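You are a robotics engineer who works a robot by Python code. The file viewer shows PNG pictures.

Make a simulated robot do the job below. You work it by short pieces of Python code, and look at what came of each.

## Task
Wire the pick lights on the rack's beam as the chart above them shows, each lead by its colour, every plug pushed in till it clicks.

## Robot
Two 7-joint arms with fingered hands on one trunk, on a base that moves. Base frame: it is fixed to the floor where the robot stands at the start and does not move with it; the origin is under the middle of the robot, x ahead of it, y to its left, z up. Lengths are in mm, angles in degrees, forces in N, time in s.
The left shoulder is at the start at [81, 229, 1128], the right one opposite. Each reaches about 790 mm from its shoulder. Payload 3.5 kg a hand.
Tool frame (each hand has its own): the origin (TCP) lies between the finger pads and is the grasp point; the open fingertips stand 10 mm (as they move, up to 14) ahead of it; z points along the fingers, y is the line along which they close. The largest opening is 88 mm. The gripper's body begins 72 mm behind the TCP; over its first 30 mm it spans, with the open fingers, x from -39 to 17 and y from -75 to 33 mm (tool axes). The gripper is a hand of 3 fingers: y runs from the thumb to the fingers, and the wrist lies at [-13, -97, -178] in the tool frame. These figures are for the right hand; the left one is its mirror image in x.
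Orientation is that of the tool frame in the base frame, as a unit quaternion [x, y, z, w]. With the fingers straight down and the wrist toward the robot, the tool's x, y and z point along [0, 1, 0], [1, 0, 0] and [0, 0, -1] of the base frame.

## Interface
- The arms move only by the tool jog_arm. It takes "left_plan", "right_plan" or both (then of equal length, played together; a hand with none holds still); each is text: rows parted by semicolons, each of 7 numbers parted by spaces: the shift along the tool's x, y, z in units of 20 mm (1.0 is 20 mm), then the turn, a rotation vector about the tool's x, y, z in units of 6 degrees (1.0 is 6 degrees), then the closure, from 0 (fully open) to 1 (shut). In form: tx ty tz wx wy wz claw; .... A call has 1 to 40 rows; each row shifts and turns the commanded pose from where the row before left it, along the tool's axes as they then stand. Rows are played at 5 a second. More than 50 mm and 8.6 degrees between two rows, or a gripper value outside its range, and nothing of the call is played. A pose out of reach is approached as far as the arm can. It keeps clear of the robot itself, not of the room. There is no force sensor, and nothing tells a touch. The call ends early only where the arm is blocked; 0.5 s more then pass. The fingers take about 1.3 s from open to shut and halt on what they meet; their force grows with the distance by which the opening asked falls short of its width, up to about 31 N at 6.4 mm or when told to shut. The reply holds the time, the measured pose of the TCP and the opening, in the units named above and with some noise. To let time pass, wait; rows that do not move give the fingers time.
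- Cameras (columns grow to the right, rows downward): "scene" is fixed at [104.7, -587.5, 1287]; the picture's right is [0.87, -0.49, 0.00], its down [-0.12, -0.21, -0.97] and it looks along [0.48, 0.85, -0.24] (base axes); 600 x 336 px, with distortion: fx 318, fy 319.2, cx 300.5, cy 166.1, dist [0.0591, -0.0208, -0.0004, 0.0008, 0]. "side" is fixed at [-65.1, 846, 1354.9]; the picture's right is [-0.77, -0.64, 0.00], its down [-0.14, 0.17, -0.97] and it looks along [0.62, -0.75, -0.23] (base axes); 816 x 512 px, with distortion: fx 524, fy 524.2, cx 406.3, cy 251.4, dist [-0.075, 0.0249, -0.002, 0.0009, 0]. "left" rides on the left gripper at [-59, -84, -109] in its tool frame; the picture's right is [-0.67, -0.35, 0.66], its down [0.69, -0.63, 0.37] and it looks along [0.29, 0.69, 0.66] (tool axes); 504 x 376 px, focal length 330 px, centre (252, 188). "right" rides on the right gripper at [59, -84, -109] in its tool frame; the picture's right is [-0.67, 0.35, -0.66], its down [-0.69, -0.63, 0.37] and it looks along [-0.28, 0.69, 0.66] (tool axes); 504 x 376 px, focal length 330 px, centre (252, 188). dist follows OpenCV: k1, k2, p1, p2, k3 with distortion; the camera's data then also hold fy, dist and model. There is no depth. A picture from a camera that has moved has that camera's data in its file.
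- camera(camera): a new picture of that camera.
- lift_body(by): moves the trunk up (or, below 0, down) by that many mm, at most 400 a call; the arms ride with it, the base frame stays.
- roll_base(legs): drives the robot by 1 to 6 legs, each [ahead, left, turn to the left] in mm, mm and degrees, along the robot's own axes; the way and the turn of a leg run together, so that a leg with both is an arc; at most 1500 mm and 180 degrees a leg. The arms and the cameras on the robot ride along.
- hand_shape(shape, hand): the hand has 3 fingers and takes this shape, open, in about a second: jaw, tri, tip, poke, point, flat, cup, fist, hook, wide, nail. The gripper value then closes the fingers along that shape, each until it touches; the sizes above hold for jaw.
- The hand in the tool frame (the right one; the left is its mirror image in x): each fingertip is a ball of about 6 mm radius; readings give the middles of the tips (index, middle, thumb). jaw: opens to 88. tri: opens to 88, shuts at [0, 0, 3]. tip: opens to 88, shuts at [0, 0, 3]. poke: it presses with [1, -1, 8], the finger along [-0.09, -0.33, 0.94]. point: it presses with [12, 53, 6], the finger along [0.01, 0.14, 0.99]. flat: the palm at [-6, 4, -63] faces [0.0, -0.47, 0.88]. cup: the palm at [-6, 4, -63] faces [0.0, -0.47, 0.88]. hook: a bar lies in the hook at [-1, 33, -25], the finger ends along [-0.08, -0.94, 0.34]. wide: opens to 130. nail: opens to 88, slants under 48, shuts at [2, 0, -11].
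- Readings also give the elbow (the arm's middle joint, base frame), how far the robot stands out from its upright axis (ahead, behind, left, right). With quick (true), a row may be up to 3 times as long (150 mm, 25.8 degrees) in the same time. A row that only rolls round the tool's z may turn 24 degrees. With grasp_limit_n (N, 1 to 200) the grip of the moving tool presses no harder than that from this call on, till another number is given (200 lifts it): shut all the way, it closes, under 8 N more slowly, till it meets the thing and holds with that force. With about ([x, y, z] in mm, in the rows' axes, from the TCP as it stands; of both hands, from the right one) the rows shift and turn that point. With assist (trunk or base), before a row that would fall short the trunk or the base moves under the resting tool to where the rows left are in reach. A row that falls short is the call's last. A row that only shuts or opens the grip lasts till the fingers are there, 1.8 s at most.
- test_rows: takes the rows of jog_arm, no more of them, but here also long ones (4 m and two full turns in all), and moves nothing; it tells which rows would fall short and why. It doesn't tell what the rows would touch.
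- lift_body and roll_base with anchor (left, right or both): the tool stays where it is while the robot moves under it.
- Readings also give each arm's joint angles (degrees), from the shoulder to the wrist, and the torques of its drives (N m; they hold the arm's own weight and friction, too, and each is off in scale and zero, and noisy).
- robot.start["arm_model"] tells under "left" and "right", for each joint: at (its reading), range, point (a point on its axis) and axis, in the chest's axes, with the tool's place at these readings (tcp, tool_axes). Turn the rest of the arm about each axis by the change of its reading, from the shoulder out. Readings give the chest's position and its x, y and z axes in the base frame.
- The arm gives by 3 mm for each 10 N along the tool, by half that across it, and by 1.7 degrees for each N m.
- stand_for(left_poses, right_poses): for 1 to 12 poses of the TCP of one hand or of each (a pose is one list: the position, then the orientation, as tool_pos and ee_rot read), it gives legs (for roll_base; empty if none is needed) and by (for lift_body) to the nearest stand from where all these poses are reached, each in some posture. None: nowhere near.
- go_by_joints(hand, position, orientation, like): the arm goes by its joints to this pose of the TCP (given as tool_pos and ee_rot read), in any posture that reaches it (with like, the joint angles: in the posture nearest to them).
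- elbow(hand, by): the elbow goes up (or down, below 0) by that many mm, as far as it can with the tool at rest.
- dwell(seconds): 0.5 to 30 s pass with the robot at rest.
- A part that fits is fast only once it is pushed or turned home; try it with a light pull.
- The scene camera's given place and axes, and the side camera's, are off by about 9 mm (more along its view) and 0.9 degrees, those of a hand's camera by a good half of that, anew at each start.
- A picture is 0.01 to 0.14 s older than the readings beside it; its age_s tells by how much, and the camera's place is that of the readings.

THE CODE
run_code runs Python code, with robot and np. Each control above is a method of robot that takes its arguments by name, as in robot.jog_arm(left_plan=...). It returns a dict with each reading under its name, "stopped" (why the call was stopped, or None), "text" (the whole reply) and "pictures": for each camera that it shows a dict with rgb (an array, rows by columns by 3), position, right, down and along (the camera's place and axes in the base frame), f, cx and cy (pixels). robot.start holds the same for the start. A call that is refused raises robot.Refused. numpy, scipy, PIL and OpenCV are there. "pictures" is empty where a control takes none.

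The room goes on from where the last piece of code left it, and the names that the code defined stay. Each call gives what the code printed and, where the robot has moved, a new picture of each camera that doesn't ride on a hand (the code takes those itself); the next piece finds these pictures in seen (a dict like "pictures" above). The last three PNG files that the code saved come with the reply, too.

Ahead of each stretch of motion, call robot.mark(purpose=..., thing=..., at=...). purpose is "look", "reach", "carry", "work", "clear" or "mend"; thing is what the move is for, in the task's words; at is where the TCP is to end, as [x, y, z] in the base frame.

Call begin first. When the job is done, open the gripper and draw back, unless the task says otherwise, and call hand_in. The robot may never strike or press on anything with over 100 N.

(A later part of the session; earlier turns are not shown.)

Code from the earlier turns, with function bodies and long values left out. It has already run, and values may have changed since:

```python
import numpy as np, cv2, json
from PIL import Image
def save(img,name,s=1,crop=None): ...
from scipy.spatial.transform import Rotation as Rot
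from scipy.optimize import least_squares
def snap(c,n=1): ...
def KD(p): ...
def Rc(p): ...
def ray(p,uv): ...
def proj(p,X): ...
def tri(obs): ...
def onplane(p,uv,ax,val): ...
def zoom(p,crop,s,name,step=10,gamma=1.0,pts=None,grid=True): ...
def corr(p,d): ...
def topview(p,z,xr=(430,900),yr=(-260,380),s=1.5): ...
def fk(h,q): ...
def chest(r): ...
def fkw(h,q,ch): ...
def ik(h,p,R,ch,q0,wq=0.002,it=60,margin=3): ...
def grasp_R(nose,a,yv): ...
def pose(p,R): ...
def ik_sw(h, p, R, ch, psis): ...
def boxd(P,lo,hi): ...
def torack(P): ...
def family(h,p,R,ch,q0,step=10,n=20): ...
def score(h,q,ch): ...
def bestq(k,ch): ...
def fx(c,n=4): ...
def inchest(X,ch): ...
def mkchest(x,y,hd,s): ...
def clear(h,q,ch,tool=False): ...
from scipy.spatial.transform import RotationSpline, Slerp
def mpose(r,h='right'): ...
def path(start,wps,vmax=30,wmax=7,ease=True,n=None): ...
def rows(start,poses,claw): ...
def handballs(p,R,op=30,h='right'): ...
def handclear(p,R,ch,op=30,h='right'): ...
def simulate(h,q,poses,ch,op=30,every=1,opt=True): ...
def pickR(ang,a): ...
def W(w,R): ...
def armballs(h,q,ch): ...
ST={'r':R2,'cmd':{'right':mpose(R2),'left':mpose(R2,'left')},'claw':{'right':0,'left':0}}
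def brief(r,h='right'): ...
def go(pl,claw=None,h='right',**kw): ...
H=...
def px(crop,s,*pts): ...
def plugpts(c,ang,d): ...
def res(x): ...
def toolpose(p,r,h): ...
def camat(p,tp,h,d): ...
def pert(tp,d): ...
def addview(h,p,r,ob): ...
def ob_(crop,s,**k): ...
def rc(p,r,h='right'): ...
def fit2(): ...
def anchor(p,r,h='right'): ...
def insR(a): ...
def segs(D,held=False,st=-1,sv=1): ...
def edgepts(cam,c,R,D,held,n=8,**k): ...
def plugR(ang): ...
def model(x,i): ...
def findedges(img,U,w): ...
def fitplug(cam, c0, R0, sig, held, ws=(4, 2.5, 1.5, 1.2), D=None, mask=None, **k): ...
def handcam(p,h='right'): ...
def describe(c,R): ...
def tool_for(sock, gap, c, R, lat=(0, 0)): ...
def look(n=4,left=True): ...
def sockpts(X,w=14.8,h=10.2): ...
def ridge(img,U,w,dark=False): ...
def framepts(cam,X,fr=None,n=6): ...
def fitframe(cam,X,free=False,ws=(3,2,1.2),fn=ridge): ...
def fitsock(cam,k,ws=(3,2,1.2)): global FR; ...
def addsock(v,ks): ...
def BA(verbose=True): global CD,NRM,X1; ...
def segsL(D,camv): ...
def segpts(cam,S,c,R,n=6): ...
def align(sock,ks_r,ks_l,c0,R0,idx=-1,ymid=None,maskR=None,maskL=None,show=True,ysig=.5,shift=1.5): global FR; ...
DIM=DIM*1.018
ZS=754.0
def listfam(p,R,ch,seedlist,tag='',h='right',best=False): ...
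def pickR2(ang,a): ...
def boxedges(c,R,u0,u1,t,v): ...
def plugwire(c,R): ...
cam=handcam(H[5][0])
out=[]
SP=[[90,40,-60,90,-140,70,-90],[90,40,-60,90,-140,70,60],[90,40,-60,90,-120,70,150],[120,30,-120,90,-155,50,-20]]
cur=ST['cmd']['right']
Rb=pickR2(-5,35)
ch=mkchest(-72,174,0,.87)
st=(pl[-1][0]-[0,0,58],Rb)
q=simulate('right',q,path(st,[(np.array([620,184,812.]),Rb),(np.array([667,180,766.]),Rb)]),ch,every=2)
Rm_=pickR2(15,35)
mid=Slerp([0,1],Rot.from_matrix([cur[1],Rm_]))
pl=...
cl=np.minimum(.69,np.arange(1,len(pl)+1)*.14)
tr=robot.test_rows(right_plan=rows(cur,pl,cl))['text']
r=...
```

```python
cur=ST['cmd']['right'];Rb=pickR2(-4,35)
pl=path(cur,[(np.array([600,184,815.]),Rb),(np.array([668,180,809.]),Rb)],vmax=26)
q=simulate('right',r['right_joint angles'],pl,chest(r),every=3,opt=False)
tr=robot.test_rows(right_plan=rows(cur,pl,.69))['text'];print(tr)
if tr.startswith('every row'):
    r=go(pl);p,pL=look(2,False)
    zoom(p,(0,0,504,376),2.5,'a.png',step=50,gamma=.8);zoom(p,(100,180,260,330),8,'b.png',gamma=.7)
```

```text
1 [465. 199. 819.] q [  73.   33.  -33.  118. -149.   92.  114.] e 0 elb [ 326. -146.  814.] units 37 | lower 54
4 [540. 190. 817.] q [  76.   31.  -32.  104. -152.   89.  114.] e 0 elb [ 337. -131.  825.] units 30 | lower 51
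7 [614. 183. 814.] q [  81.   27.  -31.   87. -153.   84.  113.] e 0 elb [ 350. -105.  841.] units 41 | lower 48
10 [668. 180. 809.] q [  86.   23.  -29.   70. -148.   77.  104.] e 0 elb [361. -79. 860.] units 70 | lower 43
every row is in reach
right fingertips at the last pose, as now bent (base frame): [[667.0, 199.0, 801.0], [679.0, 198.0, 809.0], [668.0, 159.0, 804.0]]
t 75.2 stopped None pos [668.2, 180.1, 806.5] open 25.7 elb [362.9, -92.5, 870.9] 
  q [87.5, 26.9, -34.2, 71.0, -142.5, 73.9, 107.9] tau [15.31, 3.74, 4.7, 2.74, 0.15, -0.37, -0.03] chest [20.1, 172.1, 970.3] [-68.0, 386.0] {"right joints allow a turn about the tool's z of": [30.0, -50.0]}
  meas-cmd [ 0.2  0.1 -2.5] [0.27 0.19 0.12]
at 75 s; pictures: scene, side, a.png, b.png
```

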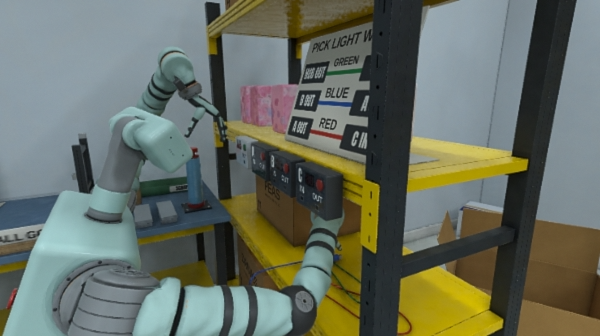

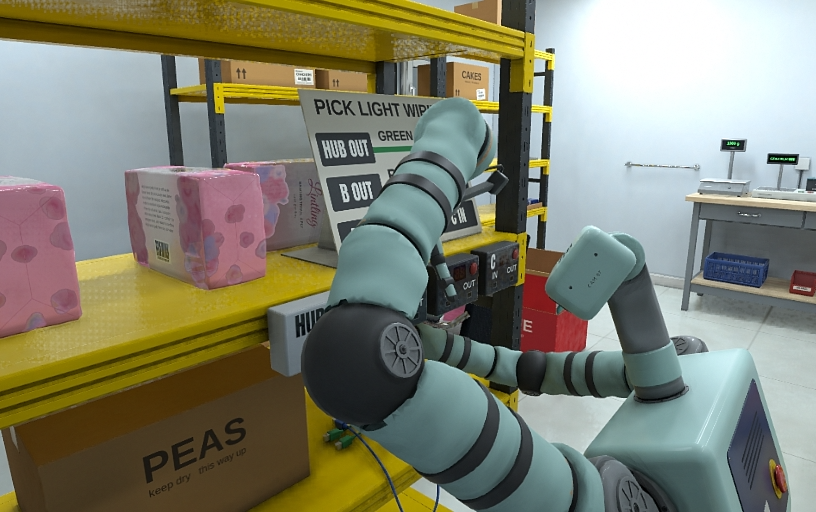

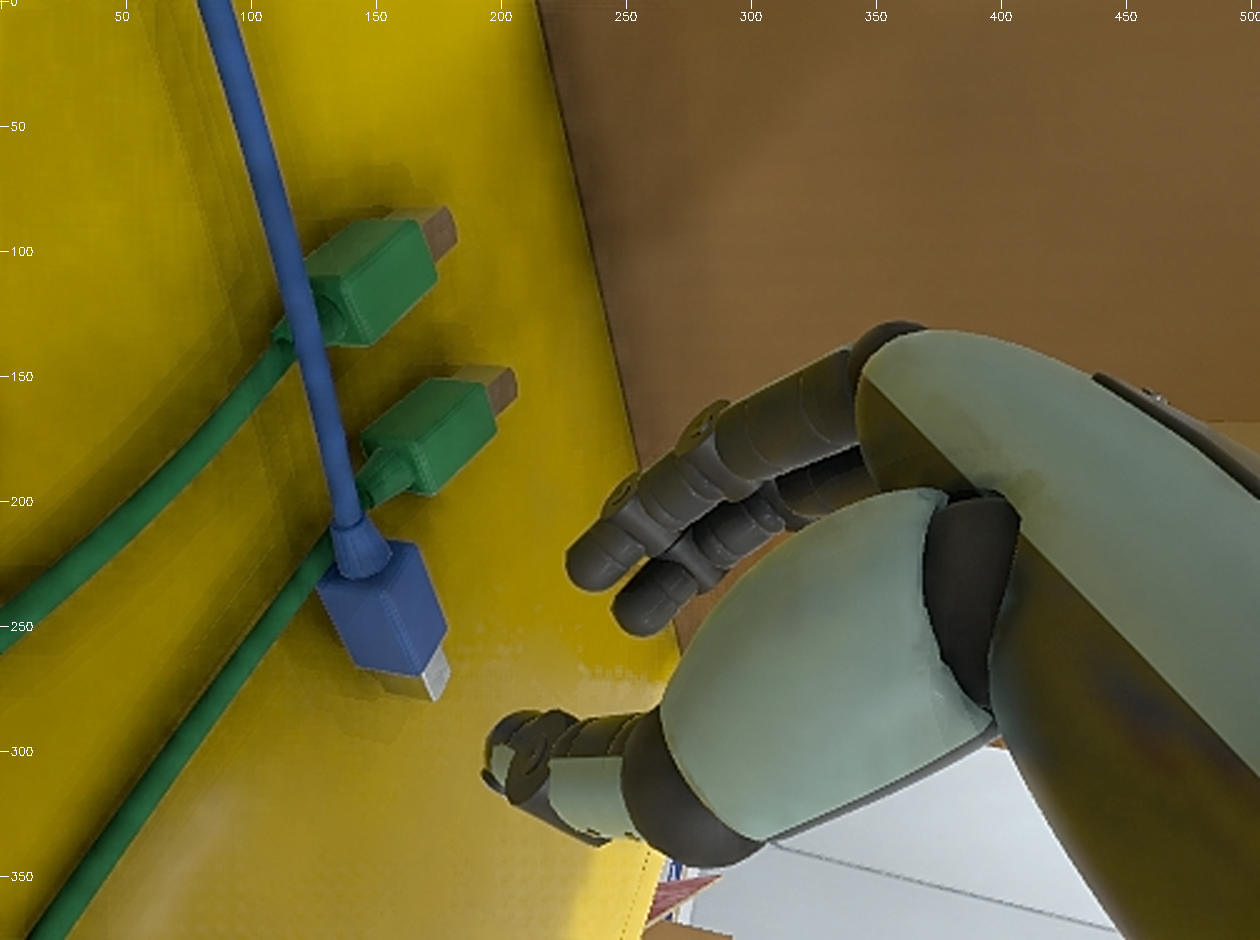

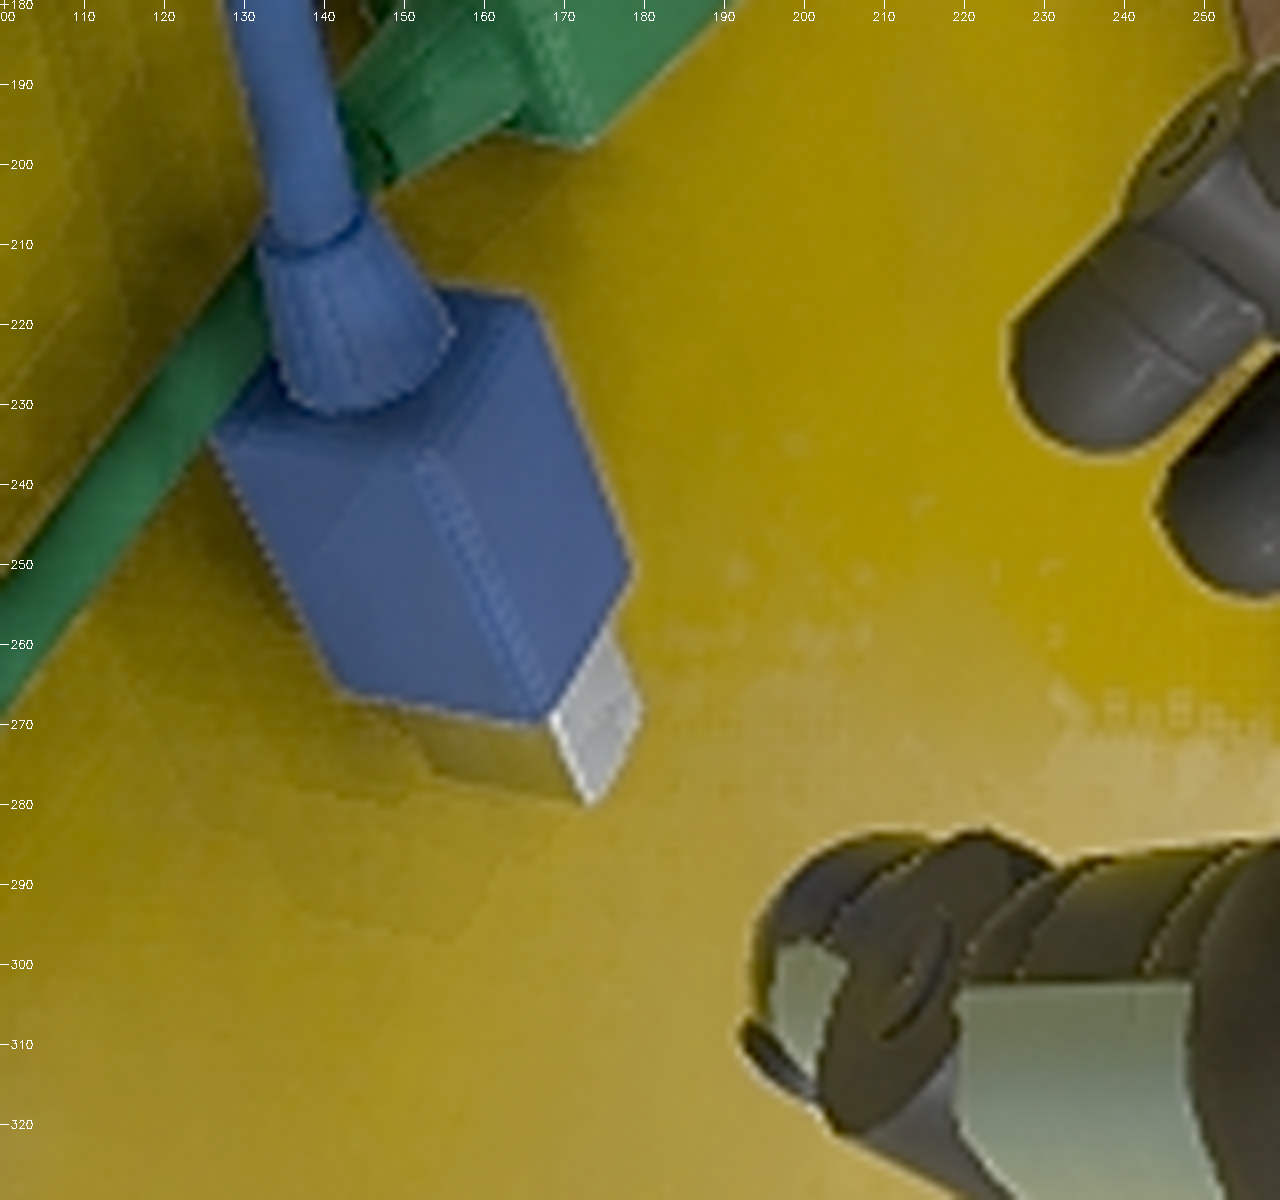

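```python
from scipy.spatial import ConvexHull
DG=np.array([26.0,12.4,15.8,7.5,12.0,12.0,13.3,1.1,1.0])
def raybox(o,Pts,lo,hi):
    d=Pts-o;d=np.where(abs(d)<1e-9,1e-9,d);t1=(np.array(lo)-o)/d;t2=(np.array(hi)-o)/d
    a=np.minimum(t1,t2).max(1);b=np.maximum(t1,t2).min(1);return a<b,a
def fingerballs(r,h='right'):
    ft=np.array(r[h+'_fingertips']);B=[]
    for tip,ch in [(ft[2],[((0,0,0),8),((.5,-4,-13),9.5),((1,-11,-28),9.5),((2,-20,-52),17)]),(ft[0],[((0,0,0),6.5),((.5,8,-12),7.5),((1.5,17,-28),8),((3,18,-60),12)]),(ft[1],[((0,0,0),6.5),((-.5,8,-12),7.5),((-1.5,17,-28),8),((-3,18,-60),12)])]:
        for (a,ra),(b,rb) in zip(ch[:-1],ch[1:]):
            for t in (0,.25,.5,.75):B.append((*(tip+np.array(a)*(1-t)+np.array(b)*t),ra*(1-t)+rb*t))
    return np.array(B)
def choose(cam,c,R,D,balls=None,step=1.6):
    # pick visible edge samples; returns list of (kind,signsA,signsB,t)
    o=R.T@(cam['position']-c);L,T,Hh,a,b,l1,l2,cf,rr=D;out=[]
    hb=np.array([L,T,Hh])/2
    for ax in range(3):
        j,k=[i for i in range(3) if i!=ax]
        for sj in (1,-1):
            for sk in (1,-1):
                if (o[j]*sj>hb[j])!=(o[k]*sk>hb[k]):
                    n=max(2,int((2*hb[ax]-4)/step))
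                    for t in np.linspace(-1+2.2/hb[ax],1-2.2/hb[ax],n):
                        v=np.zeros(3);v[ax]=t;v[j]=sj;v[k]=sk;out.append((0,*v,ax,1))
    for st in (1,-1):
        for sv in (1,-1):
            f1,f2=o[1]*st>a/2,o[2]*sv>b/2
            if f1 or f2:
                for t in np.linspace(.12,.88,7):out.append((1,t,st,sv,0,1 if f1!=f2 else .5))
    hn=np.array([0,a/2,b/2])
    for ax,j in ((1,2),(2,1)):
        for sj in (1,-1):
            side=o[j]*sj>hn[j];ch=(o[0]-L/2-l1)*cf+(o[j]*sj-hn[j])*(l2-l1)>0;front=o[0]>L/2+l2
            for kind,cond in ((2,side!=ch),(3,ch!=front)):
                if cond:
                    for t in np.linspace(-.6,.6,4):
                        v=np.zeros(3);v[ax]=t;v[j]=sj;out.append((kind,*v,ax,.7))
    S=np.array(out);Pp=samples(S,o,D)[0];ok=np.ones(len(S),bool)
    hit,t=raybox(o,Pp,-hb-.3,hb+.3);ok&=~(hit&(t<1)&(S[:,0]>0))
    hit,t=raybox(o,Pp,[L/2,-a/2-.3,-b/2-.3],[L/2+l2,a/2+.3,b/2+.3]);ok&=~(hit&(t<1)&(S[:,0]==0))
    hit,t=raybox(o,Pp,[-L/2-12,-4.5,-4.5],[-L/2,4.5,4.5]);ok&=~hit
    hit,t=raybox(o,Pp,[-L/2-45,-3.5,-3.5],[-L/2,3.5,3.5]);ok&=~hit
    if balls is not None:
        Pw=Pp@R.T+c;d=Pw-cam['position'];ln=np.linalg.norm(d,axis=1);d/=ln[:,None]
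        for B in balls:
            v=B[:3]-cam['position'];t=d@v;dist2=v@v-t**2
            ok&=~((dist2<B[3]**2)&(t<ln+1))
    return S[ok]
def samples(S,o,D):
    L,T,Hh,a,b,l1,l2,cf,rr=D;k=S[:,0];v=S[:,1:4];Tn=np.eye(3)[S[:,4].astype(int)]
    Pb=v*(np.array([L,T,Hh])/2-rr*(1-Tn));N=np.cross(Pb-o,Tn);N/=np.linalg.norm(N,axis=1)[:,None];N*=np.sign((N*v*(1-Tn)).sum(1))[:,None];Pb=Pb+N*rr
    P1_=np.c_[L/2+v[:,0]*l1,v[:,1]*a/2,v[:,2]*b/2];P2_=np.c_[np.full(len(v),L/2+l1),v[:,1]*a/2,v[:,2]*b/2];P3_=np.c_[np.full(len(v),L/2+l2),v[:,1]*(a/2-cf),v[:,2]*(b/2-cf)]
    return np.where((k==0)[:,None],Pb,np.where((k==1)[:,None],P1_,np.where((k==2)[:,None],P2_,P3_))),Tn
def spts(cam,S,c,R,D):
    Pp,Tn=samples(S,R.T@(cam['position']-c),D)
    return np.stack([proj(cam,Pp@R.T+c),proj(cam,(Pp+Tn*.01)@R.T+c)],1)
def findS(cam,S,c,R,D,w):
    U=spts(cam,S,c,R,D);E=findedges(cam['rgb'],U,w)
    ins=(U[:,0,0]>3)&(U[:,0,0]<cam['rgb'].shape[1]-4)&(U[:,0,1]>3)&(U[:,0,1]<cam['rgb'].shape[0]-4)
    return E[0][:,0],E[1][:,0],E[2][:,0]*S[:,5]*ins
def resS(cam,S,c,R,D,E): return ((spts(cam,S,c,R,D)[:,0]-E[0])*E[1]).sum(1)*E[2]
def fitg(cams,c0,R0,sig,balls=None,ws=(5,3,2,1.5,1.2),extra=None,name=None,D=None):
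    D=DG if D is None else D
    def cr(x): return c0+x[:3],R0@Rot.from_rotvec(np.radians(x[3:])).as_matrix()
    x=np.zeros(6)
    for w in ws:
        Ss=[choose(cam,*cr(x),D,balls) for cam in cams];Es=[findS(cam,S,*cr(x),D,w if cam['f']==330.2 else min(w,1.5)) for cam,S in zip(cams,Ss)]
        s=least_squares(lambda x:np.concatenate([resS(cam,S,*cr(x),D,E)/.6 for cam,S,E in zip(cams,Ss,Es)]+[x/sig]+([extra(*cr(x))] if extra else [])),x,loss='soft_l1',f_scale=.7);x=s.x
    c,R=cr(x)
    if name:
        out=[]
        for cam,S in zip(cams,Ss):
            u=proj(cam,c+R[:,0]*6)[0].round().astype(int);half=int(np.clip(32*cam['f']/np.linalg.norm(cam['position']-c),14,70));half=min([20,25,35,50,70],key=lambda z:abs(z-half))
            u=np.clip(u,half,np.array(cam['rgb'].shape[1::-1])-half)
            out.append(zoom(cam,(u[0]-half,u[1]-half,u[0]+half,u[1]+half),350//half,None,step=20,gamma=.65,pts=spts(cam,S,c,R,D)[:,0])[:680,:680])
        Image.fromarray(np.hstack(out)).save(name)
    return c,R,np.std(s.fun)*.6
def lowest(c,R,D=None):
    D=DG if D is None else D;L,T,Hh,a,b,l1,l2,cf,rr=D
    C=np.array([[u*(L/2-rr),s1*(T/2-rr),s2*(Hh/2-rr)] for u in (1,-1) for s1 in (1,-1) for s2 in (1,-1)])@R.T+c
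    N=np.array([[L/2+l1,s1*a/2,s2*b/2] for s1 in (1,-1) for s2 in (1,-1)])@R.T+c
    return min(C[:,2].min()-rr,N[:,2].min())
def tell(c,R,e=None): print('  c',c,'yaw %.1f pitch %.1f roll %.1f low %.1f'%(np.degrees(np.arctan2(R[1,0],R[0,0])),np.degrees(np.arcsin(R[2,0])),np.degrees(np.arctan2(R[2,1],R[2,2])),lowest(c,R)),e)
cR=rc(p,r)
# start from hand-picked corners: rear-top-far, rear-top-near, rear-bottom-near, front-top-far, front-top-near, front-bottom-near
uv=px((100,180),8,(532,290),(425,450),(208,436),(637,572),(548,728),(338,696));sg2=np.array([(-1,-1,1),(-1,1,1),(-1,1,-1),(1,-1,1),(1,1,1),(1,1,-1)])
def cornerfit(cam,uv,sg2,c0,R0):
    f=lambda x:(c0+x[:3],R0@Rot.from_rotvec(np.radians(x[3:])).as_matrix())
    s=least_squares(lambda x:np.r_[(proj(cam,(sg2*(DG[:3]/2-.3))@f(x)[1].T+f(x)[0])-uv).ravel(),(lowest(*f(x))-ZS)/.7],np.zeros(6));print('corner rms',np.std(s.fun));return f(s.x)
cb,Rb_=cornerfit(cR,np.array(uv),sg2,np.array([667,180,764.]),plugR(-5));tell(cb,Rb_)
cb,Rb_,e=fitg([cR],cb,Rb_,[3,3,3,6,6,6],ws=(2,1.5,1.2),extra=lambda c,R:[(lowest(c,R)-ZS)/.3],name='a.png');tell(cb,Rb_,e)
cg1,Rg1,e=fitg([cR,rc(*H[0]),rc(*H[5])],np.array([614.4,216.5,761.6]),plugR(88),[3,3,3,3,3,6],ws=(3,2,1.5,1.2),name='b.png');tell(cg1,Rg1,e)
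cg2,Rg2,e=fitg([cR],np.array([651,214,761.6]),plugR(80),[3,3,.3,1,1,10],name='c.png');tell(cg2,Rg2,e)
```

```text
corner rms 0.9148349301161327
  c [666.7  181.69 763.29] yaw -3.3 pitch -3.9 roll 6.1 low 754.1 None
  c [665.11 180.95 764.53] yaw -3.0 pitch -4.7 roll 5.8 low 755.2 0.39407306949388854
  c [613.89 216.18 762.16] yaw 86.5 pitch -2.7 roll -1.4 low 753.6 0.3386003036173294
  c [650.04 215.36 761.88] yaw 80.9 pitch 3.3 roll -2.0 low 753.1 0.35144245157209053
at 75 s; pictures: a.png, c.png
```

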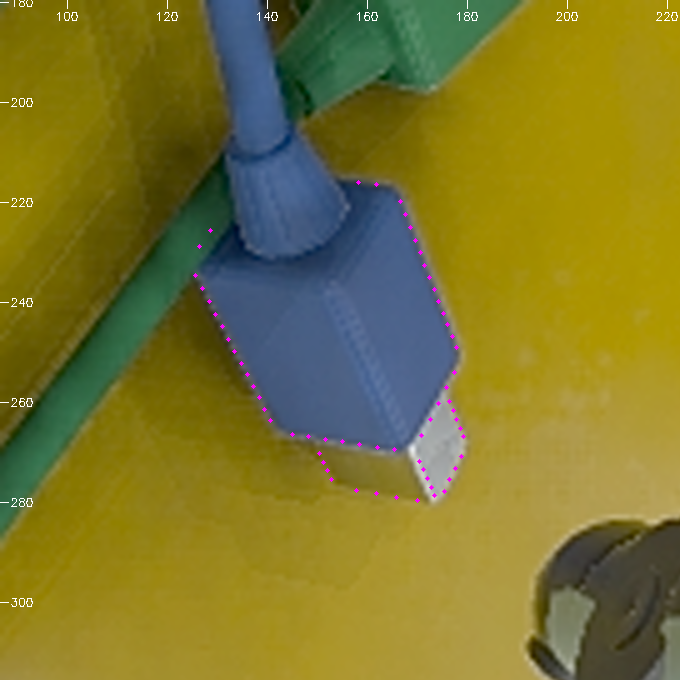

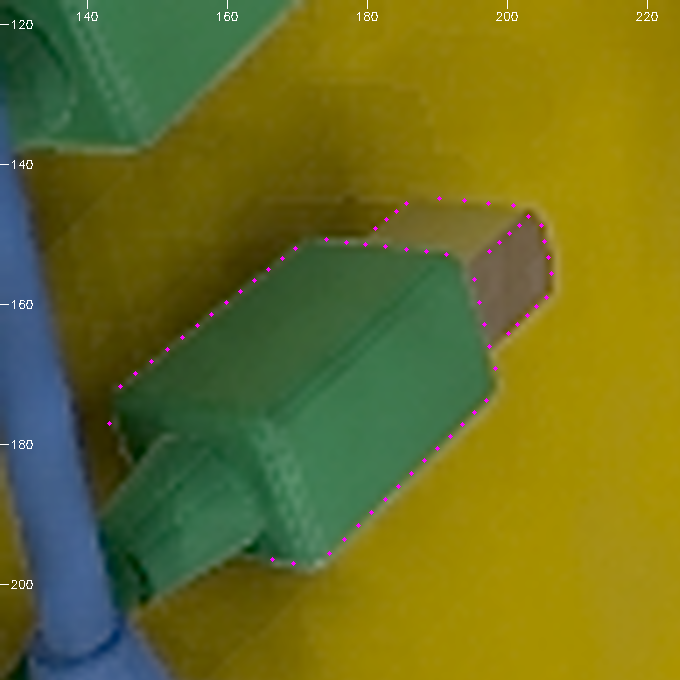

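```python
def cam_i(i): return rc(H[i][0],H[i][1])
def balls_i(i):
    tp=toolpose(H[i][0],H[i][1],'right');B=fingerballs(H[i][1]);B[:,:3]=B[:,:3]@tp[1].T+tp[0];return B
grp=[([0,1,3],[733.3,237.1,761.8],plugR(65.8)),([0,1,3,5],[769.3,220.8,761.8],plugR(65.7)),([0,len(H)-1],cg1,plugR(87)),([len(H)-1],cb,Rb_)]
cams_={i:cam_i(i) for g in grp for i in g[0]};ids=list(cams_);bl={i:balls_i(i) for i in ids}
def unp(x):
    D=np.r_[x[:7],1.1,x[7]];out=[]
    for j,(ii,c0,R0) in enumerate(grp):
        y=x[9+6*j:15+6*j]
        for i in ii:
            k=9+6*len(grp)+3*ids.index(i);cam=dict(cams_[i]);cam['position']=cam['position']+x[k:k+3]
            out.append((cam,i,np.array(c0)+y[:3],R0@Rot.from_rotvec(np.radians(y[3:])).as_matrix()))
    return D,out
x=np.r_[DG[:7],1.2,754,np.zeros(6*len(grp)+3*len(ids))]
for w in (2.5,1.5,1.2):
    D,o_=unp(x);Ss=[choose(cam,c,R,D,bl[i]) for cam,i,c,R in o_];Es=[findS(cam,S,c,R,D,w) for (cam,i,c,R),S in zip(o_,Ss)]
    def res(x):
        D,o_=unp(x)
        return np.concatenate([resS(cam,S,c,R,D,E)/.6 for (cam,i,c,R),S,E in zip(o_,Ss,Es)]+[[(lowest(c,R,D)-x[8])/.3 for cam,i,c,R in o_],x[9+6*len(grp):]/.6,[(x[7]-1.2)/.3,(x[6]-x[5]-1.2)/.3]])
    s=least_squares(res,x,loss='soft_l1',f_scale=.7,max_nfev=12);x=s.x
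D,o_=unp(x);print(D,x[8],np.std(s.fun)*.6,x[9+6*len(grp):].reshape(-1,3))
DG=D;ZS=x[8]
for cam,i,c,R in o_:tell(c,R,i)
cb,Rb_,e=fitg([cR],cb,Rb_,[3,3,3,6,6,6],ws=(2,1.5,1.2),extra=lambda c,R:[(lowest(c,R)-ZS)/.3],name='a.png');tell(cb,Rb_,e)
```

```text
[25.13 13.33 15.48  7.49 11.91 11.49 12.23  1.1   1.24] 753.4340404922166 0.2699364843440645 [[-0.29 -0.78 -0.24]
 [ 0.04  0.03  0.12]
 [-0.11 -0.44  0.25]
 [-0.08  0.99  0.18]
 [ 0.82  0.32 -0.39]]
  c [734.11 237.62 761.26] yaw 65.5 pitch -0.3 roll -0.3 low 753.4 0
  c [734.11 237.62 761.26] yaw 65.5 pitch -0.3 roll -0.3 low 753.4 1
  c [734.11 237.62 761.26] yaw 65.5 pitch -0.3 roll -0.3 low 753.4 3
  c [770.44 221.32 761.14] yaw 65.7 pitch 0.1 roll -0.0 low 753.4 0
  c [770.44 221.32 761.14] yaw 65.7 pitch 0.1 roll -0.0 low 753.4 1
  c [770.44 221.32 761.14] yaw 65.7 pitch 0.1 roll -0.0 low 753.4 3
  c [770.44 221.32 761.14] yaw 65.7 pitch 0.1 roll -0.0 low 753.4 5
  c [614.7  216.56 761.31] yaw 87.7 pitch -0.4 roll -0.8 low 753.4 0
  c [614.7  216.56 761.31] yaw 87.7 pitch -0.4 roll -0.8 low 753.4 11
  c [667.08 181.94 763.32] yaw -4.3 pitch -3.1 roll 5.4 low 754.5 11
  c [666.11 181.52 763.83] yaw -4.2 pitch -3.2 roll 5.4 low 755.0 0.4434868246393205
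at 75 s; pictures: a.png
```

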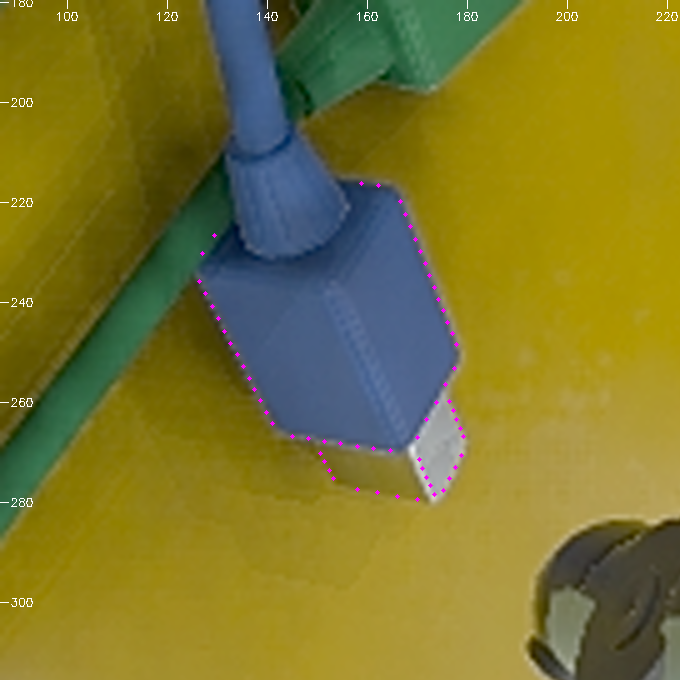

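```python
hc=handcam(p)
for nm,uvs,xx in [('index',[(237.6,224.7),(247,214),(255.5,203),(268,193),(284,179),(310,167),(345,152)],[5.1,5.3,5.5,5.8,6.2,7,8]),('middle',[(256,243),(266,232),(278,222),(292,212),(315,199)],[-8.8,-9,-9,-9.3,-9.5])]:
    print(nm,[onplane(hc,uv,0,x_).round(1).tolist() for uv,x_ in zip(uvs,xx)])
zoom(p,(210,120,380,270),7,'a.png',gamma=.55)
cg2,Rg2,e=fitg([cR],np.array([650.5,215.5,761.3]),plugR(81),[3,3,.2,1,1,10]);tell(cg2,Rg2,e)
```

```text
index [[5.1, 19.6, 3.3], [5.3, 25.1, -1.0], [5.5, 31.4, -4.3], [5.8, 34.3, -12.2], [6.2, 39.1, -21.5], [7.0, 35.2, -39.3], [8.0, 29.8, -58.9]]
middle [[-8.8, 19.8, 3.8], [-9.0, 26.0, -0.5], [-9.0, 30.2, -7.3], [-9.3, 34.1, -15.1], [-9.5, 36.8, -28.7]]
  c [650.57 215.94 761.34] yaw 82.4 pitch 5.6 roll -0.4 low 752.5 0.43914430646166785
at 75 s; pictures: a.png
```

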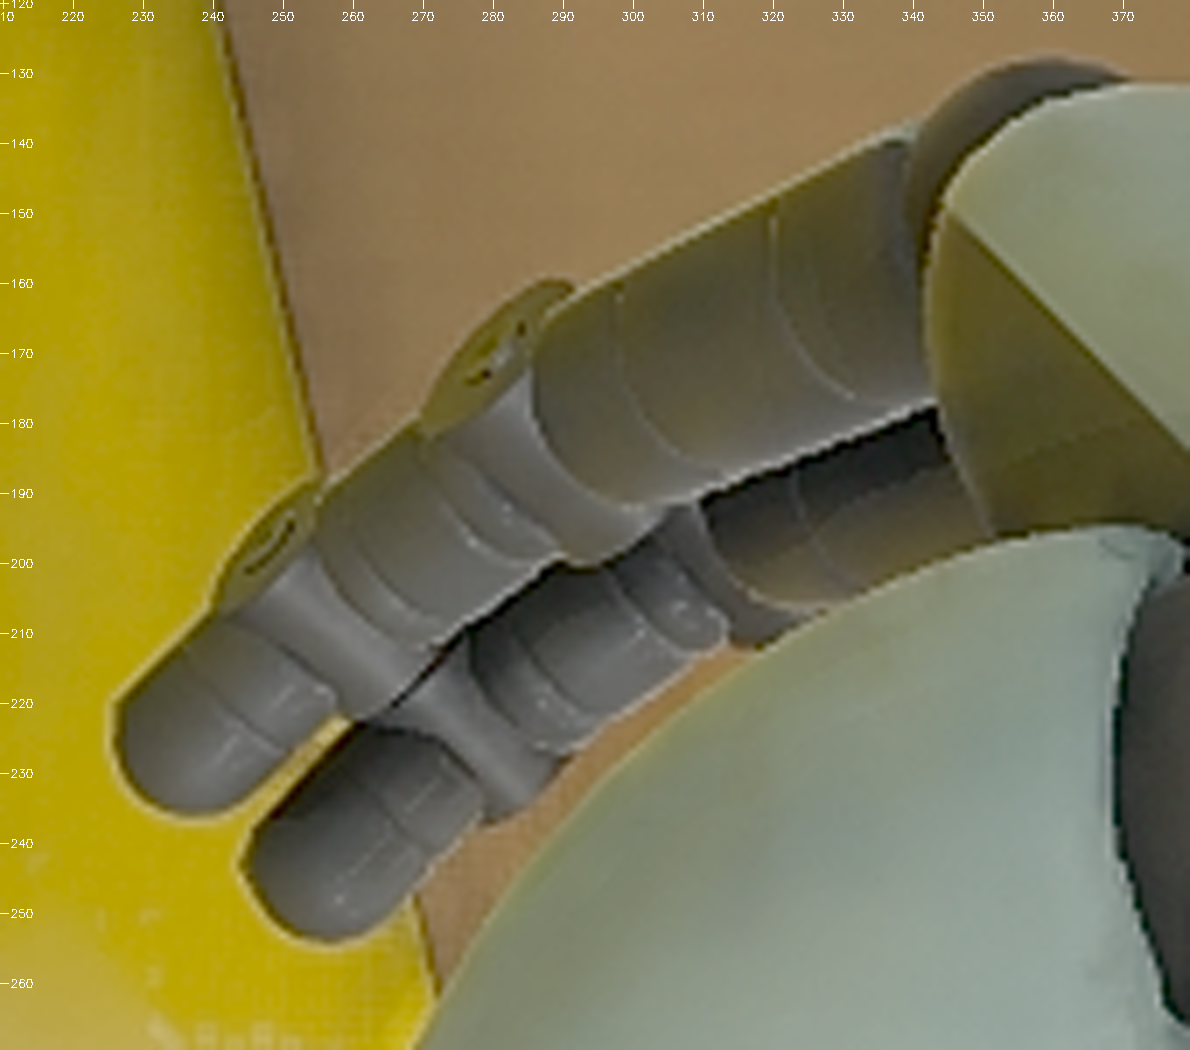

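```python
def grip2(c,Rp,a,u0,v0,t0=0):
    n,t,v=Rp.T;a=np.radians(a);y=-t;z=np.sin(a)*n-np.cos(a)*v;R=np.array([np.cross(y,z),y,z]).T
    return c+n*(u0+3*np.sin(a))+v*v0+t*t0-z*3,R
def tilt(Rp,yaw=0,pitch=0,roll=0):
    R=plugR(yaw);R=Rot.from_rotvec(R[:,1]*np.radians(pitch)).as_matrix()@R;return Rot.from_rotvec(-R[:,0]*np.radians(roll)).as_matrix()@R
Rp=tilt(None,-4,-3,3);tell(cb,Rp)
anchor(p,r);cur=ST['cmd']['right'];cb=np.array([666.3,181.6,763.7])
wA=grip2(cb,Rp,35,7,.8,3.3);wB=grip2(cb,Rp,35,6,.8,3.3+14)
Rp2=tilt(None,-9,-3,3);cb2=cb+Rp[:,1]*10.5
wC=grip2(cb2,Rp2,35,-3,.8,4)
pl=path(cur,[(wA[0]+[2,0,16],wA[1])],vmax=12)+path((wA[0]+[2,0,16],wA[1]),[wA],vmax=7)+path(wA,[wB],vmax=5)+path(wB,[wC],vmax=5)
for w in (wA,wB,wC):print(w[0],w[0]+np.array(r['right_fingertips'])@w[1].T)
tr=robot.test_rows(right_plan=rows(cur,pl,.69))['text'];print(tr,len(pl))
```

```text
c [666.11 181.52 763.83] yaw -4.0 pitch -3.0 roll 3.0 low 755.2 None
[673.23 177.98 766.75] [[672.31 197.95 759.7 ]
 [684.05 197.55 767.14]
 [673.86 157.52 765.76]]
[671.3  164.1  767.54] [[670.38 184.07 760.48]
 [682.11 183.67 767.92]
 [671.92 143.64 766.55]]
[662.22 167.8  767.86] [[663.04 187.77 760.81]
 [674.7  186.35 768.25]
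 [661.05 147.36 766.87]]
every row is in reach
right fingertips at the last pose, as now bent (base frame): [[663.0, 186.0, 760.0], [675.0, 185.0, 768.0], [661.0, 147.0, 766.0]] 15
at 75 s; pictures: scene, side
```

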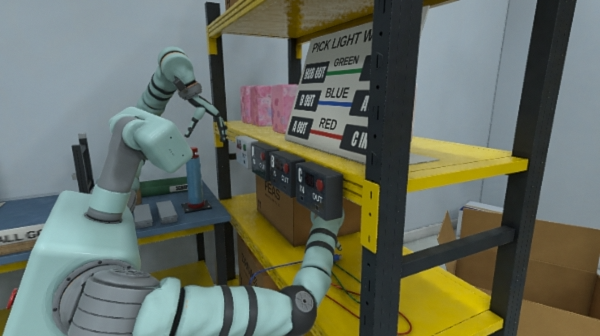

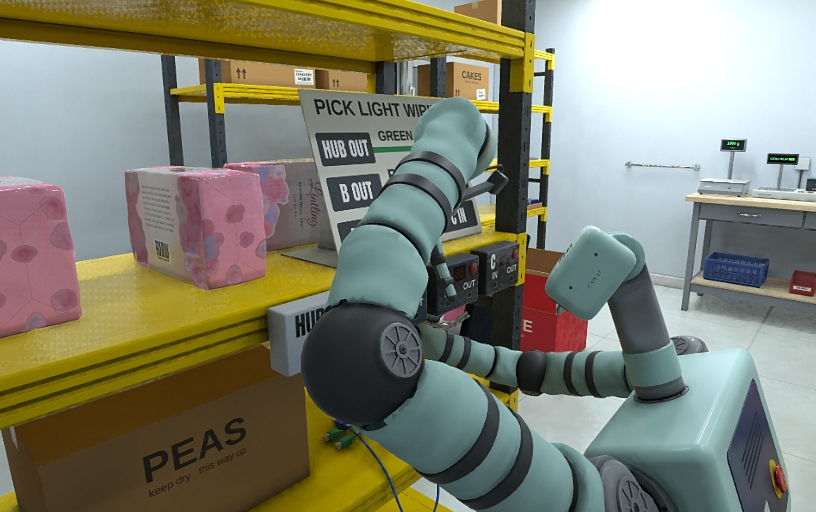

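```python
r=go(pl);p,pL=look(2,False);cR=rc(p,r);B=balls_i(len(H)-1)
zoom(p,(130,150,300,330),6,'b.png',gamma=.65,pts=proj(cR,plugwire(cb2,Rp2)))
```

```text
t 78.6 stopped None pos [662.8, 166.8, 767.4] open 25.7 elb [356.6, -93.2, 860.3] 
  q [85.2, 26.8, -37.2, 71.5, -147.5, 74.7, 113.9] tau [15.28, 3.14, 4.33, 3.07, 0.02, -0.23, 0.04] chest [20.0, 172.1, 970.3] [-68.0, 386.0] {"right joints allow a turn about the tool's z of": [20.0, -50.0]}
  meas-cmd [ 0.58 -1.   -0.46] [-0.01 -0.15  0.11]
at 79 s; pictures: scene, side, b.png
```

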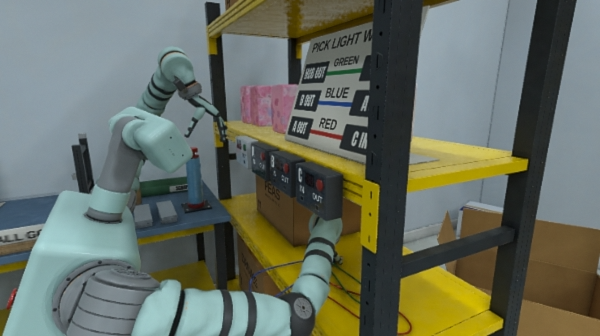

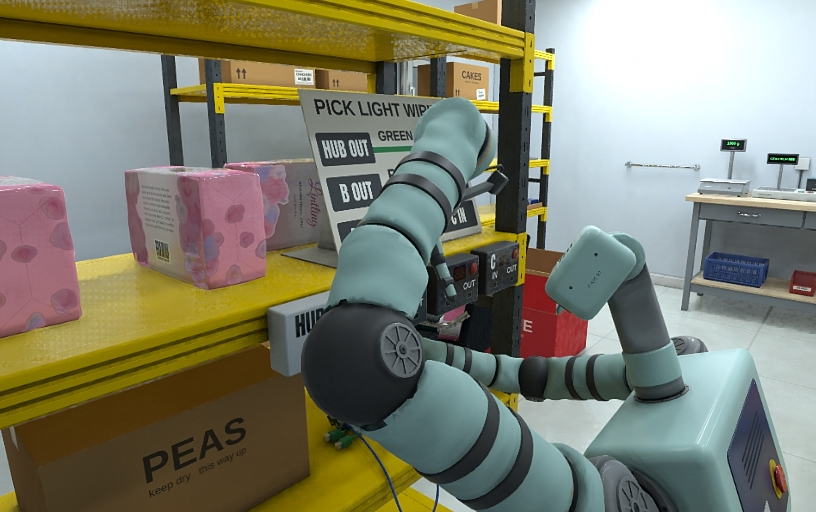

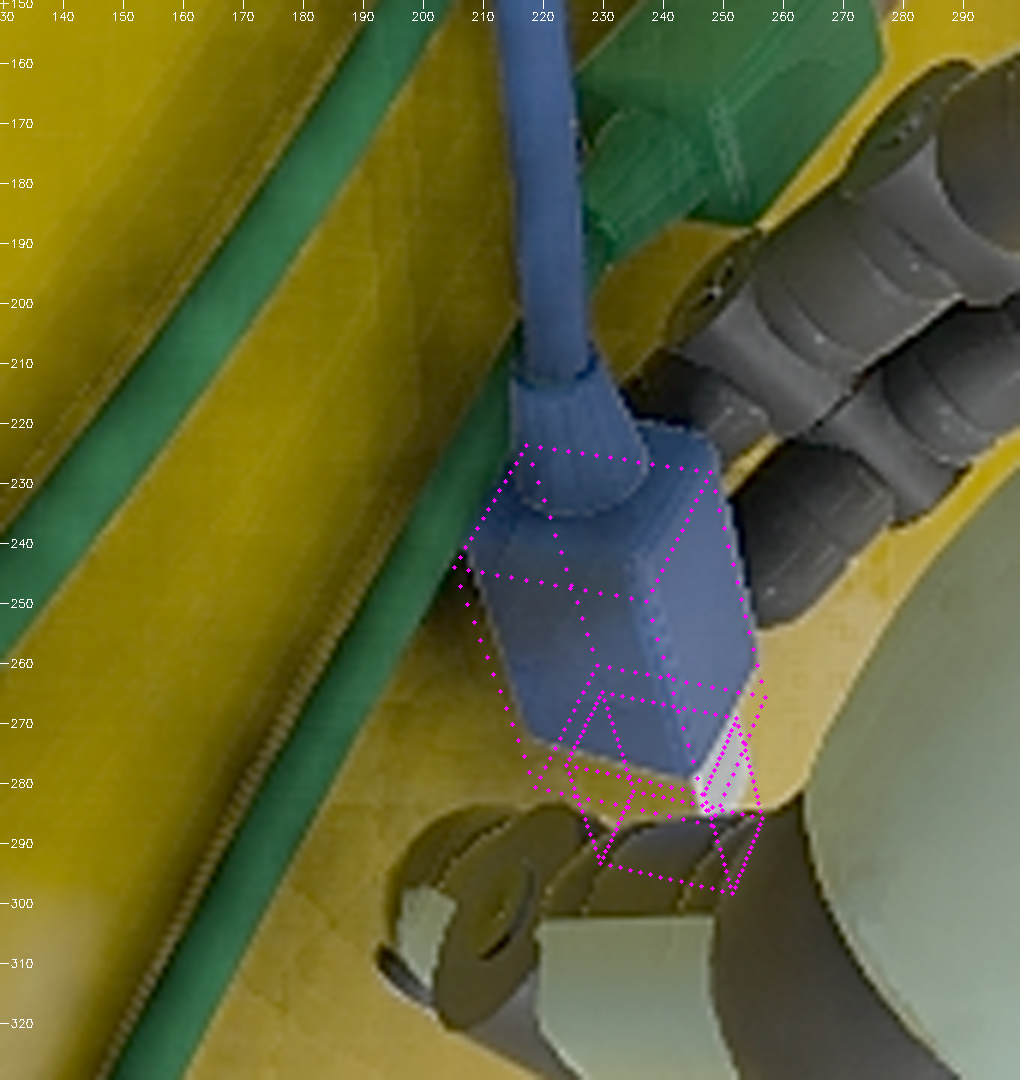

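```python
c_,R_,e=fitg([cR],cb2+[-1,3,0],tilt(None,-8,-3,-2),[2,2,.7,6,4,5],balls=B,ws=(4,3,2,1.5,1.2),name='a.png');tell(c_,R_,e)
tp=toolpose(p,r,'right');ft=tp[0]+np.array(r['right_fingertips'])@tp[1].T;print('tips in plug frame',(ft-c_)@R_)
```

```text
c [661.33 172.62 764.79] yaw -9.7 pitch -3.8 roll -0.4 low 756.3 0.2370503217562906
tips in plug frame [[  0.03 -14.61  -4.48]
 [ 11.22 -15.26   3.75]
 [  4.51  25.5    2.23]]
at 79 s; pictures: a.png
```

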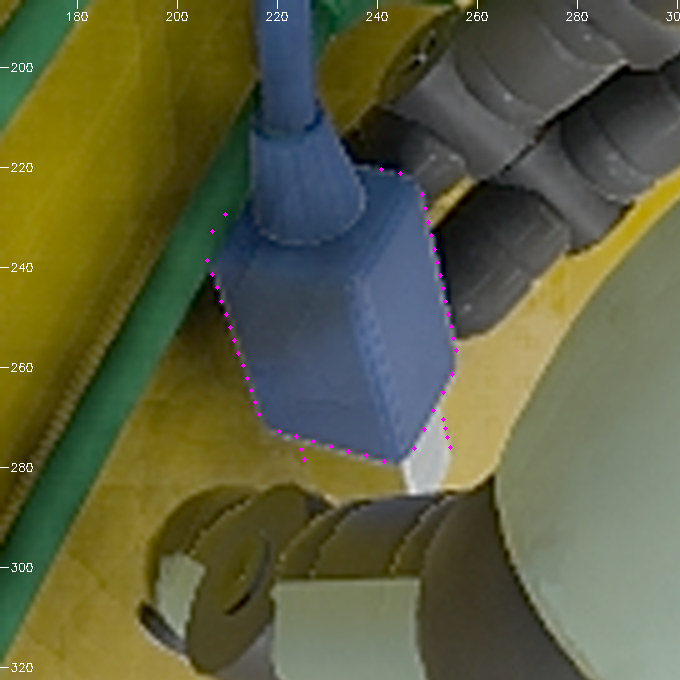

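```python
cur=ST['cmd']['right'];pl=path(cur,[(cur[0]-R_[:,0]*5.5-R_[:,1]*.7+[0,0,.3],cur[1])],vmax=3)
r=go(pl);p,pL=look(2,False);cR=rc(p,r);B=balls_i(len(H)-1)
tp=toolpose(p,r,'right');ft=tp[0]+np.array(r['right_fingertips'])@tp[1].T
for sz in (.1,.7):
    c2_,R2_,e=fitg([cR],np.r_[c_[:2]+[2,1.5],763.4],R_,[2,2,sz,6,4,5],balls=B,ws=(4,3,2,1.5,1.2),name='a.png');tell(c2_,R2_,e);print('tips in plug frame',(ft-c2_)@R2_)
zoom(p,(130,150,300,330),6,'b.png',gamma=.65)
```

```text
t 79.2 stopped None pos [657.3, 168.8, 767.6] open 25.7 elb [357.4, -97.1, 860.5] 
  q [84.7, 27.2, -37.4, 73.3, -148.0, 75.2, 114.8] tau [15.4, 3.33, 4.6, 2.46, 0.15, -0.25, -0.02] chest [20.0, 172.0, 970.3] [-68.0, 386.0] {"right joints allow a turn about the tool's z of": [20.0, -50.0]}
  meas-cmd [ 0.37 -0.61 -0.93] [ 0.   -0.01  0.11]
  c [658.01 173.36 763.4 ] yaw -12.0 pitch -5.3 roll -0.3 low 754.6 0.30994352595325997
tips in plug frame [[ -3.43 -14.86  -4.02]
 [  7.51 -15.98   4.48]
 [  2.52  25.02   2.94]]
  c [658.06 173.39 763.37] yaw -12.0 pitch -5.3 roll -0.3 low 754.6 0.30976158471485404
tips in plug frame [[ -3.48 -14.82  -3.98]
 [  7.46 -15.94   4.51]
 [  2.48  25.06   2.94]]
at 79 s; pictures: scene, side, a.png, b.png
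```

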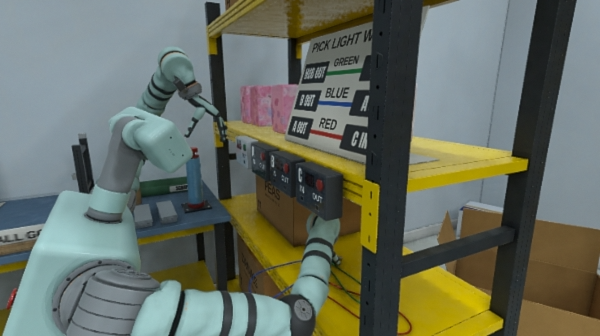

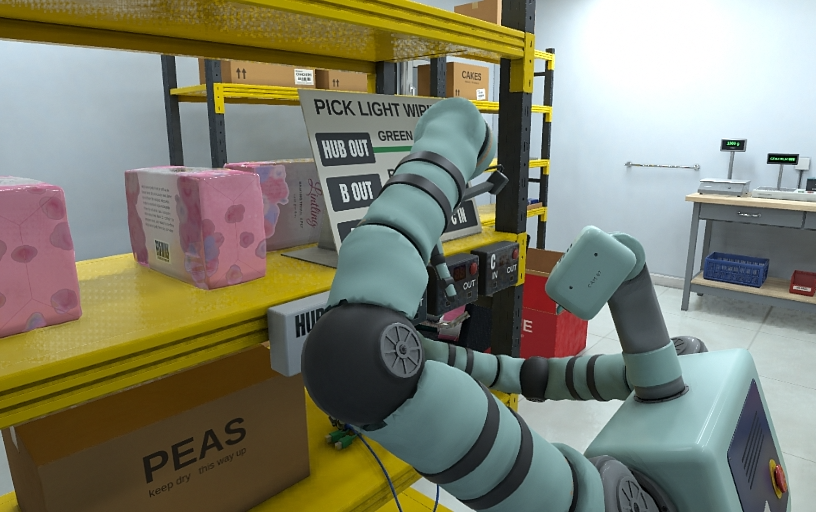

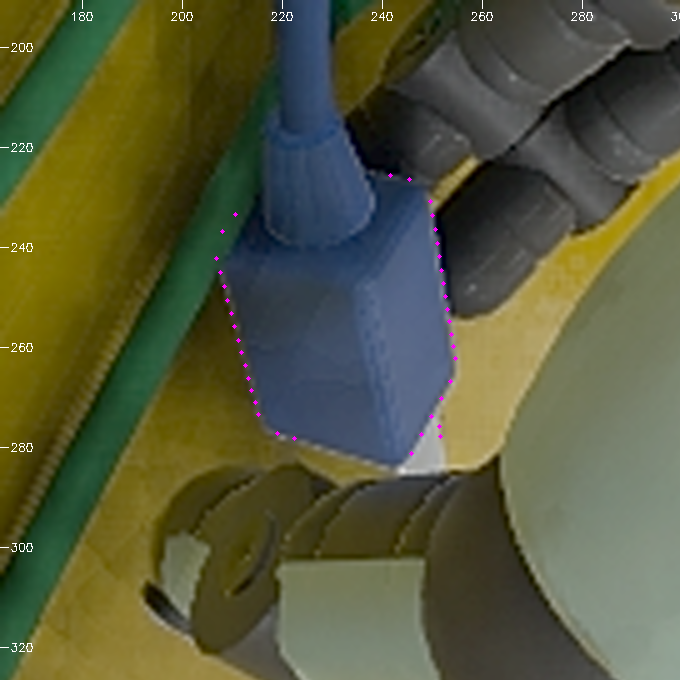

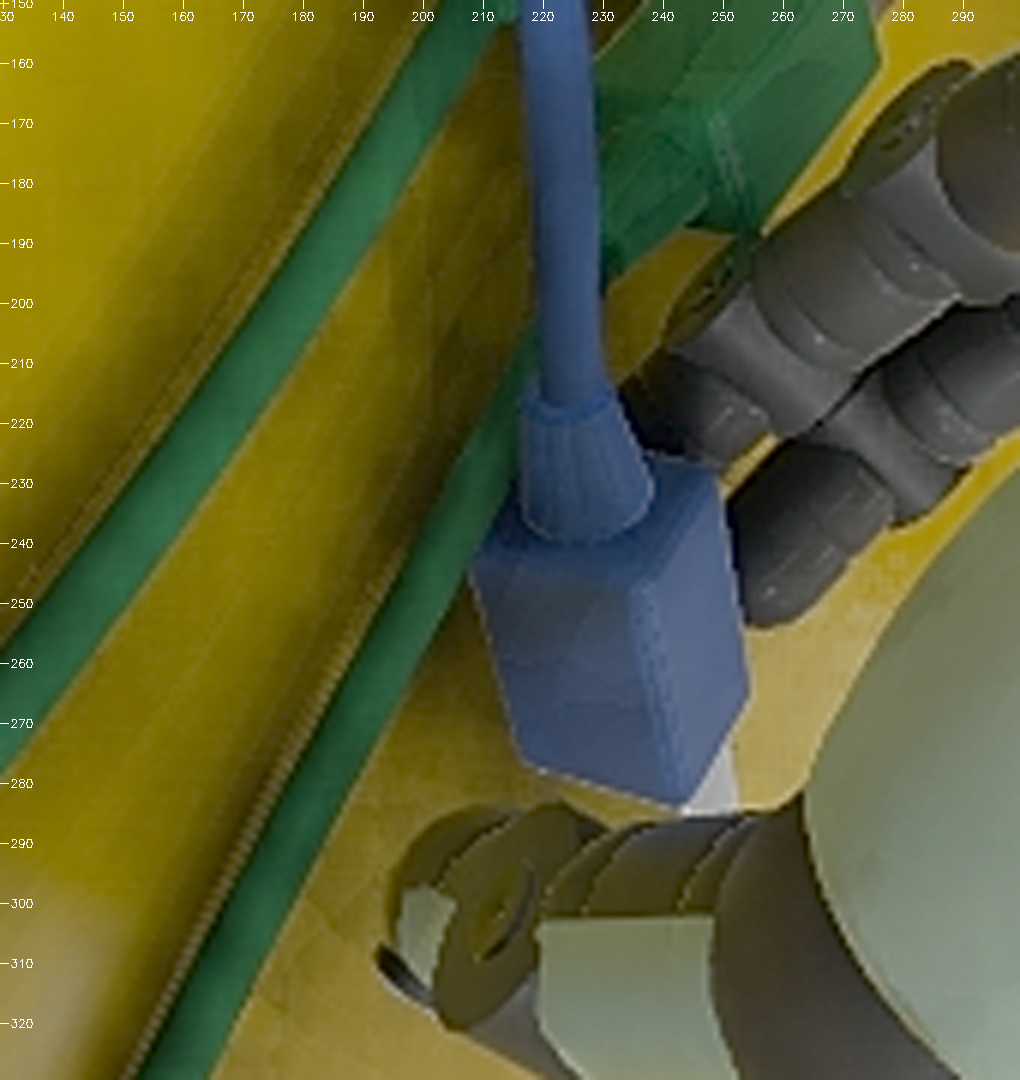

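```python
cur=ST['cmd']['right'];w=(cur[0]-R2_[:,0]*2.5+[0,0,-.3],cur[1])
r=go([w,w],[.69,1],grasp_limit_n=20);print(r['right_fingertips'])
p,pL=look(1,False)
def handballs_t(r): return fingerballs(r)
def inhand(p,r,c0,R0,sig=(1.5,1.5,1.5,6,5,6),name=None,ws=(4,3,2,1.5,1.2)):
    ft=np.array(r['right_fingertips']);ym=((ft[0,1]+ft[1,1])/2+ft[2,1])/2+.4
    c,R,e=fitg([handcam(p)],c0,R0,np.array(sig),balls=fingerballs(r),extra=lambda c,R:[(R[:,1]@(np.array([0,ym,3])-c))/.12],name=name,ws=ws)
    n=R[:,0];print('  in hand c',c,'lean %.1f yaw %.1f roll %.1f'%(np.degrees(np.arctan2(n[2],abs(n[0]))),np.degrees(np.arcsin(n[1])),np.degrees(np.arcsin(R[1,2]))),'tips',((ft-c)@R).round(1).tolist(),round(e,2))
    return c,R
tp=toolpose(p,r,'right');c0=tp[1].T@(c2_-tp[0]);c0[1]=0;R0=tp[1].T@tilt(None,-9,-5,3)
ch1,Rh1=inhand(p,r,c0,R0,name='a.png')
r=robot.dwell(seconds=3);ST['r']=r;print(r['time'],r['right_fingertips'],r['right_opening']);p2,_=look(1,False)
ch1,Rh1=inhand(p2,r,ch1,Rh1)
Image.fromarray(np.hstack([zoom(q_,(180,190,290,310),6,None,gamma=.65) for q_ in (p,p2)])).save('b.png')
```

```text
t 80.7 stopped None pos [656.0, 168.4, 768.0] open 7.2 elb [361.0, -98.9, 857.2] 
  q [84.6, 27.2, -37.5, 73.8, -148.3, 75.5, 115.2] tau [15.51, 3.22, 4.61, 2.89, 0.04, -0.31, 0.02] chest [20.1, 172.1, 970.3] [-68.0, 386.0] {"right joints allow a turn about the tool's z of": [20.0, -60.0]}
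  meas-cmd [ 1.51 -1.53 -0.46] [-0.02  0.1   0.22]
[[5.2, 10.6, 2.6], [-9.0, 7.7, 4.2], [0.4, -13.7, 2.8]]
  in hand c [ 0.87 -1.81  3.57] lean 38.6 yaw -6.7 roll -0.1 tips [[-5.4, -11.9, -2.0], [6.9, -10.4, 5.6], [1.3, 11.8, 0.9]] 0.36
84.2 [[5.2, 9.0, 3.6], [-9.5, 8.6, 3.8], [0.2, -11.3, 1.8]] 5.0
  in hand c [ 1.89 -0.82  4.88] lean 39.8 yaw 2.7 roll -1.4 tips [[-2.9, -9.9, -1.4], [8.5, -9.2, 7.9], [-1.2, 10.3, 3.7]] 0.36
at 84 s; pictures: scene, side, a.png, b.png
```

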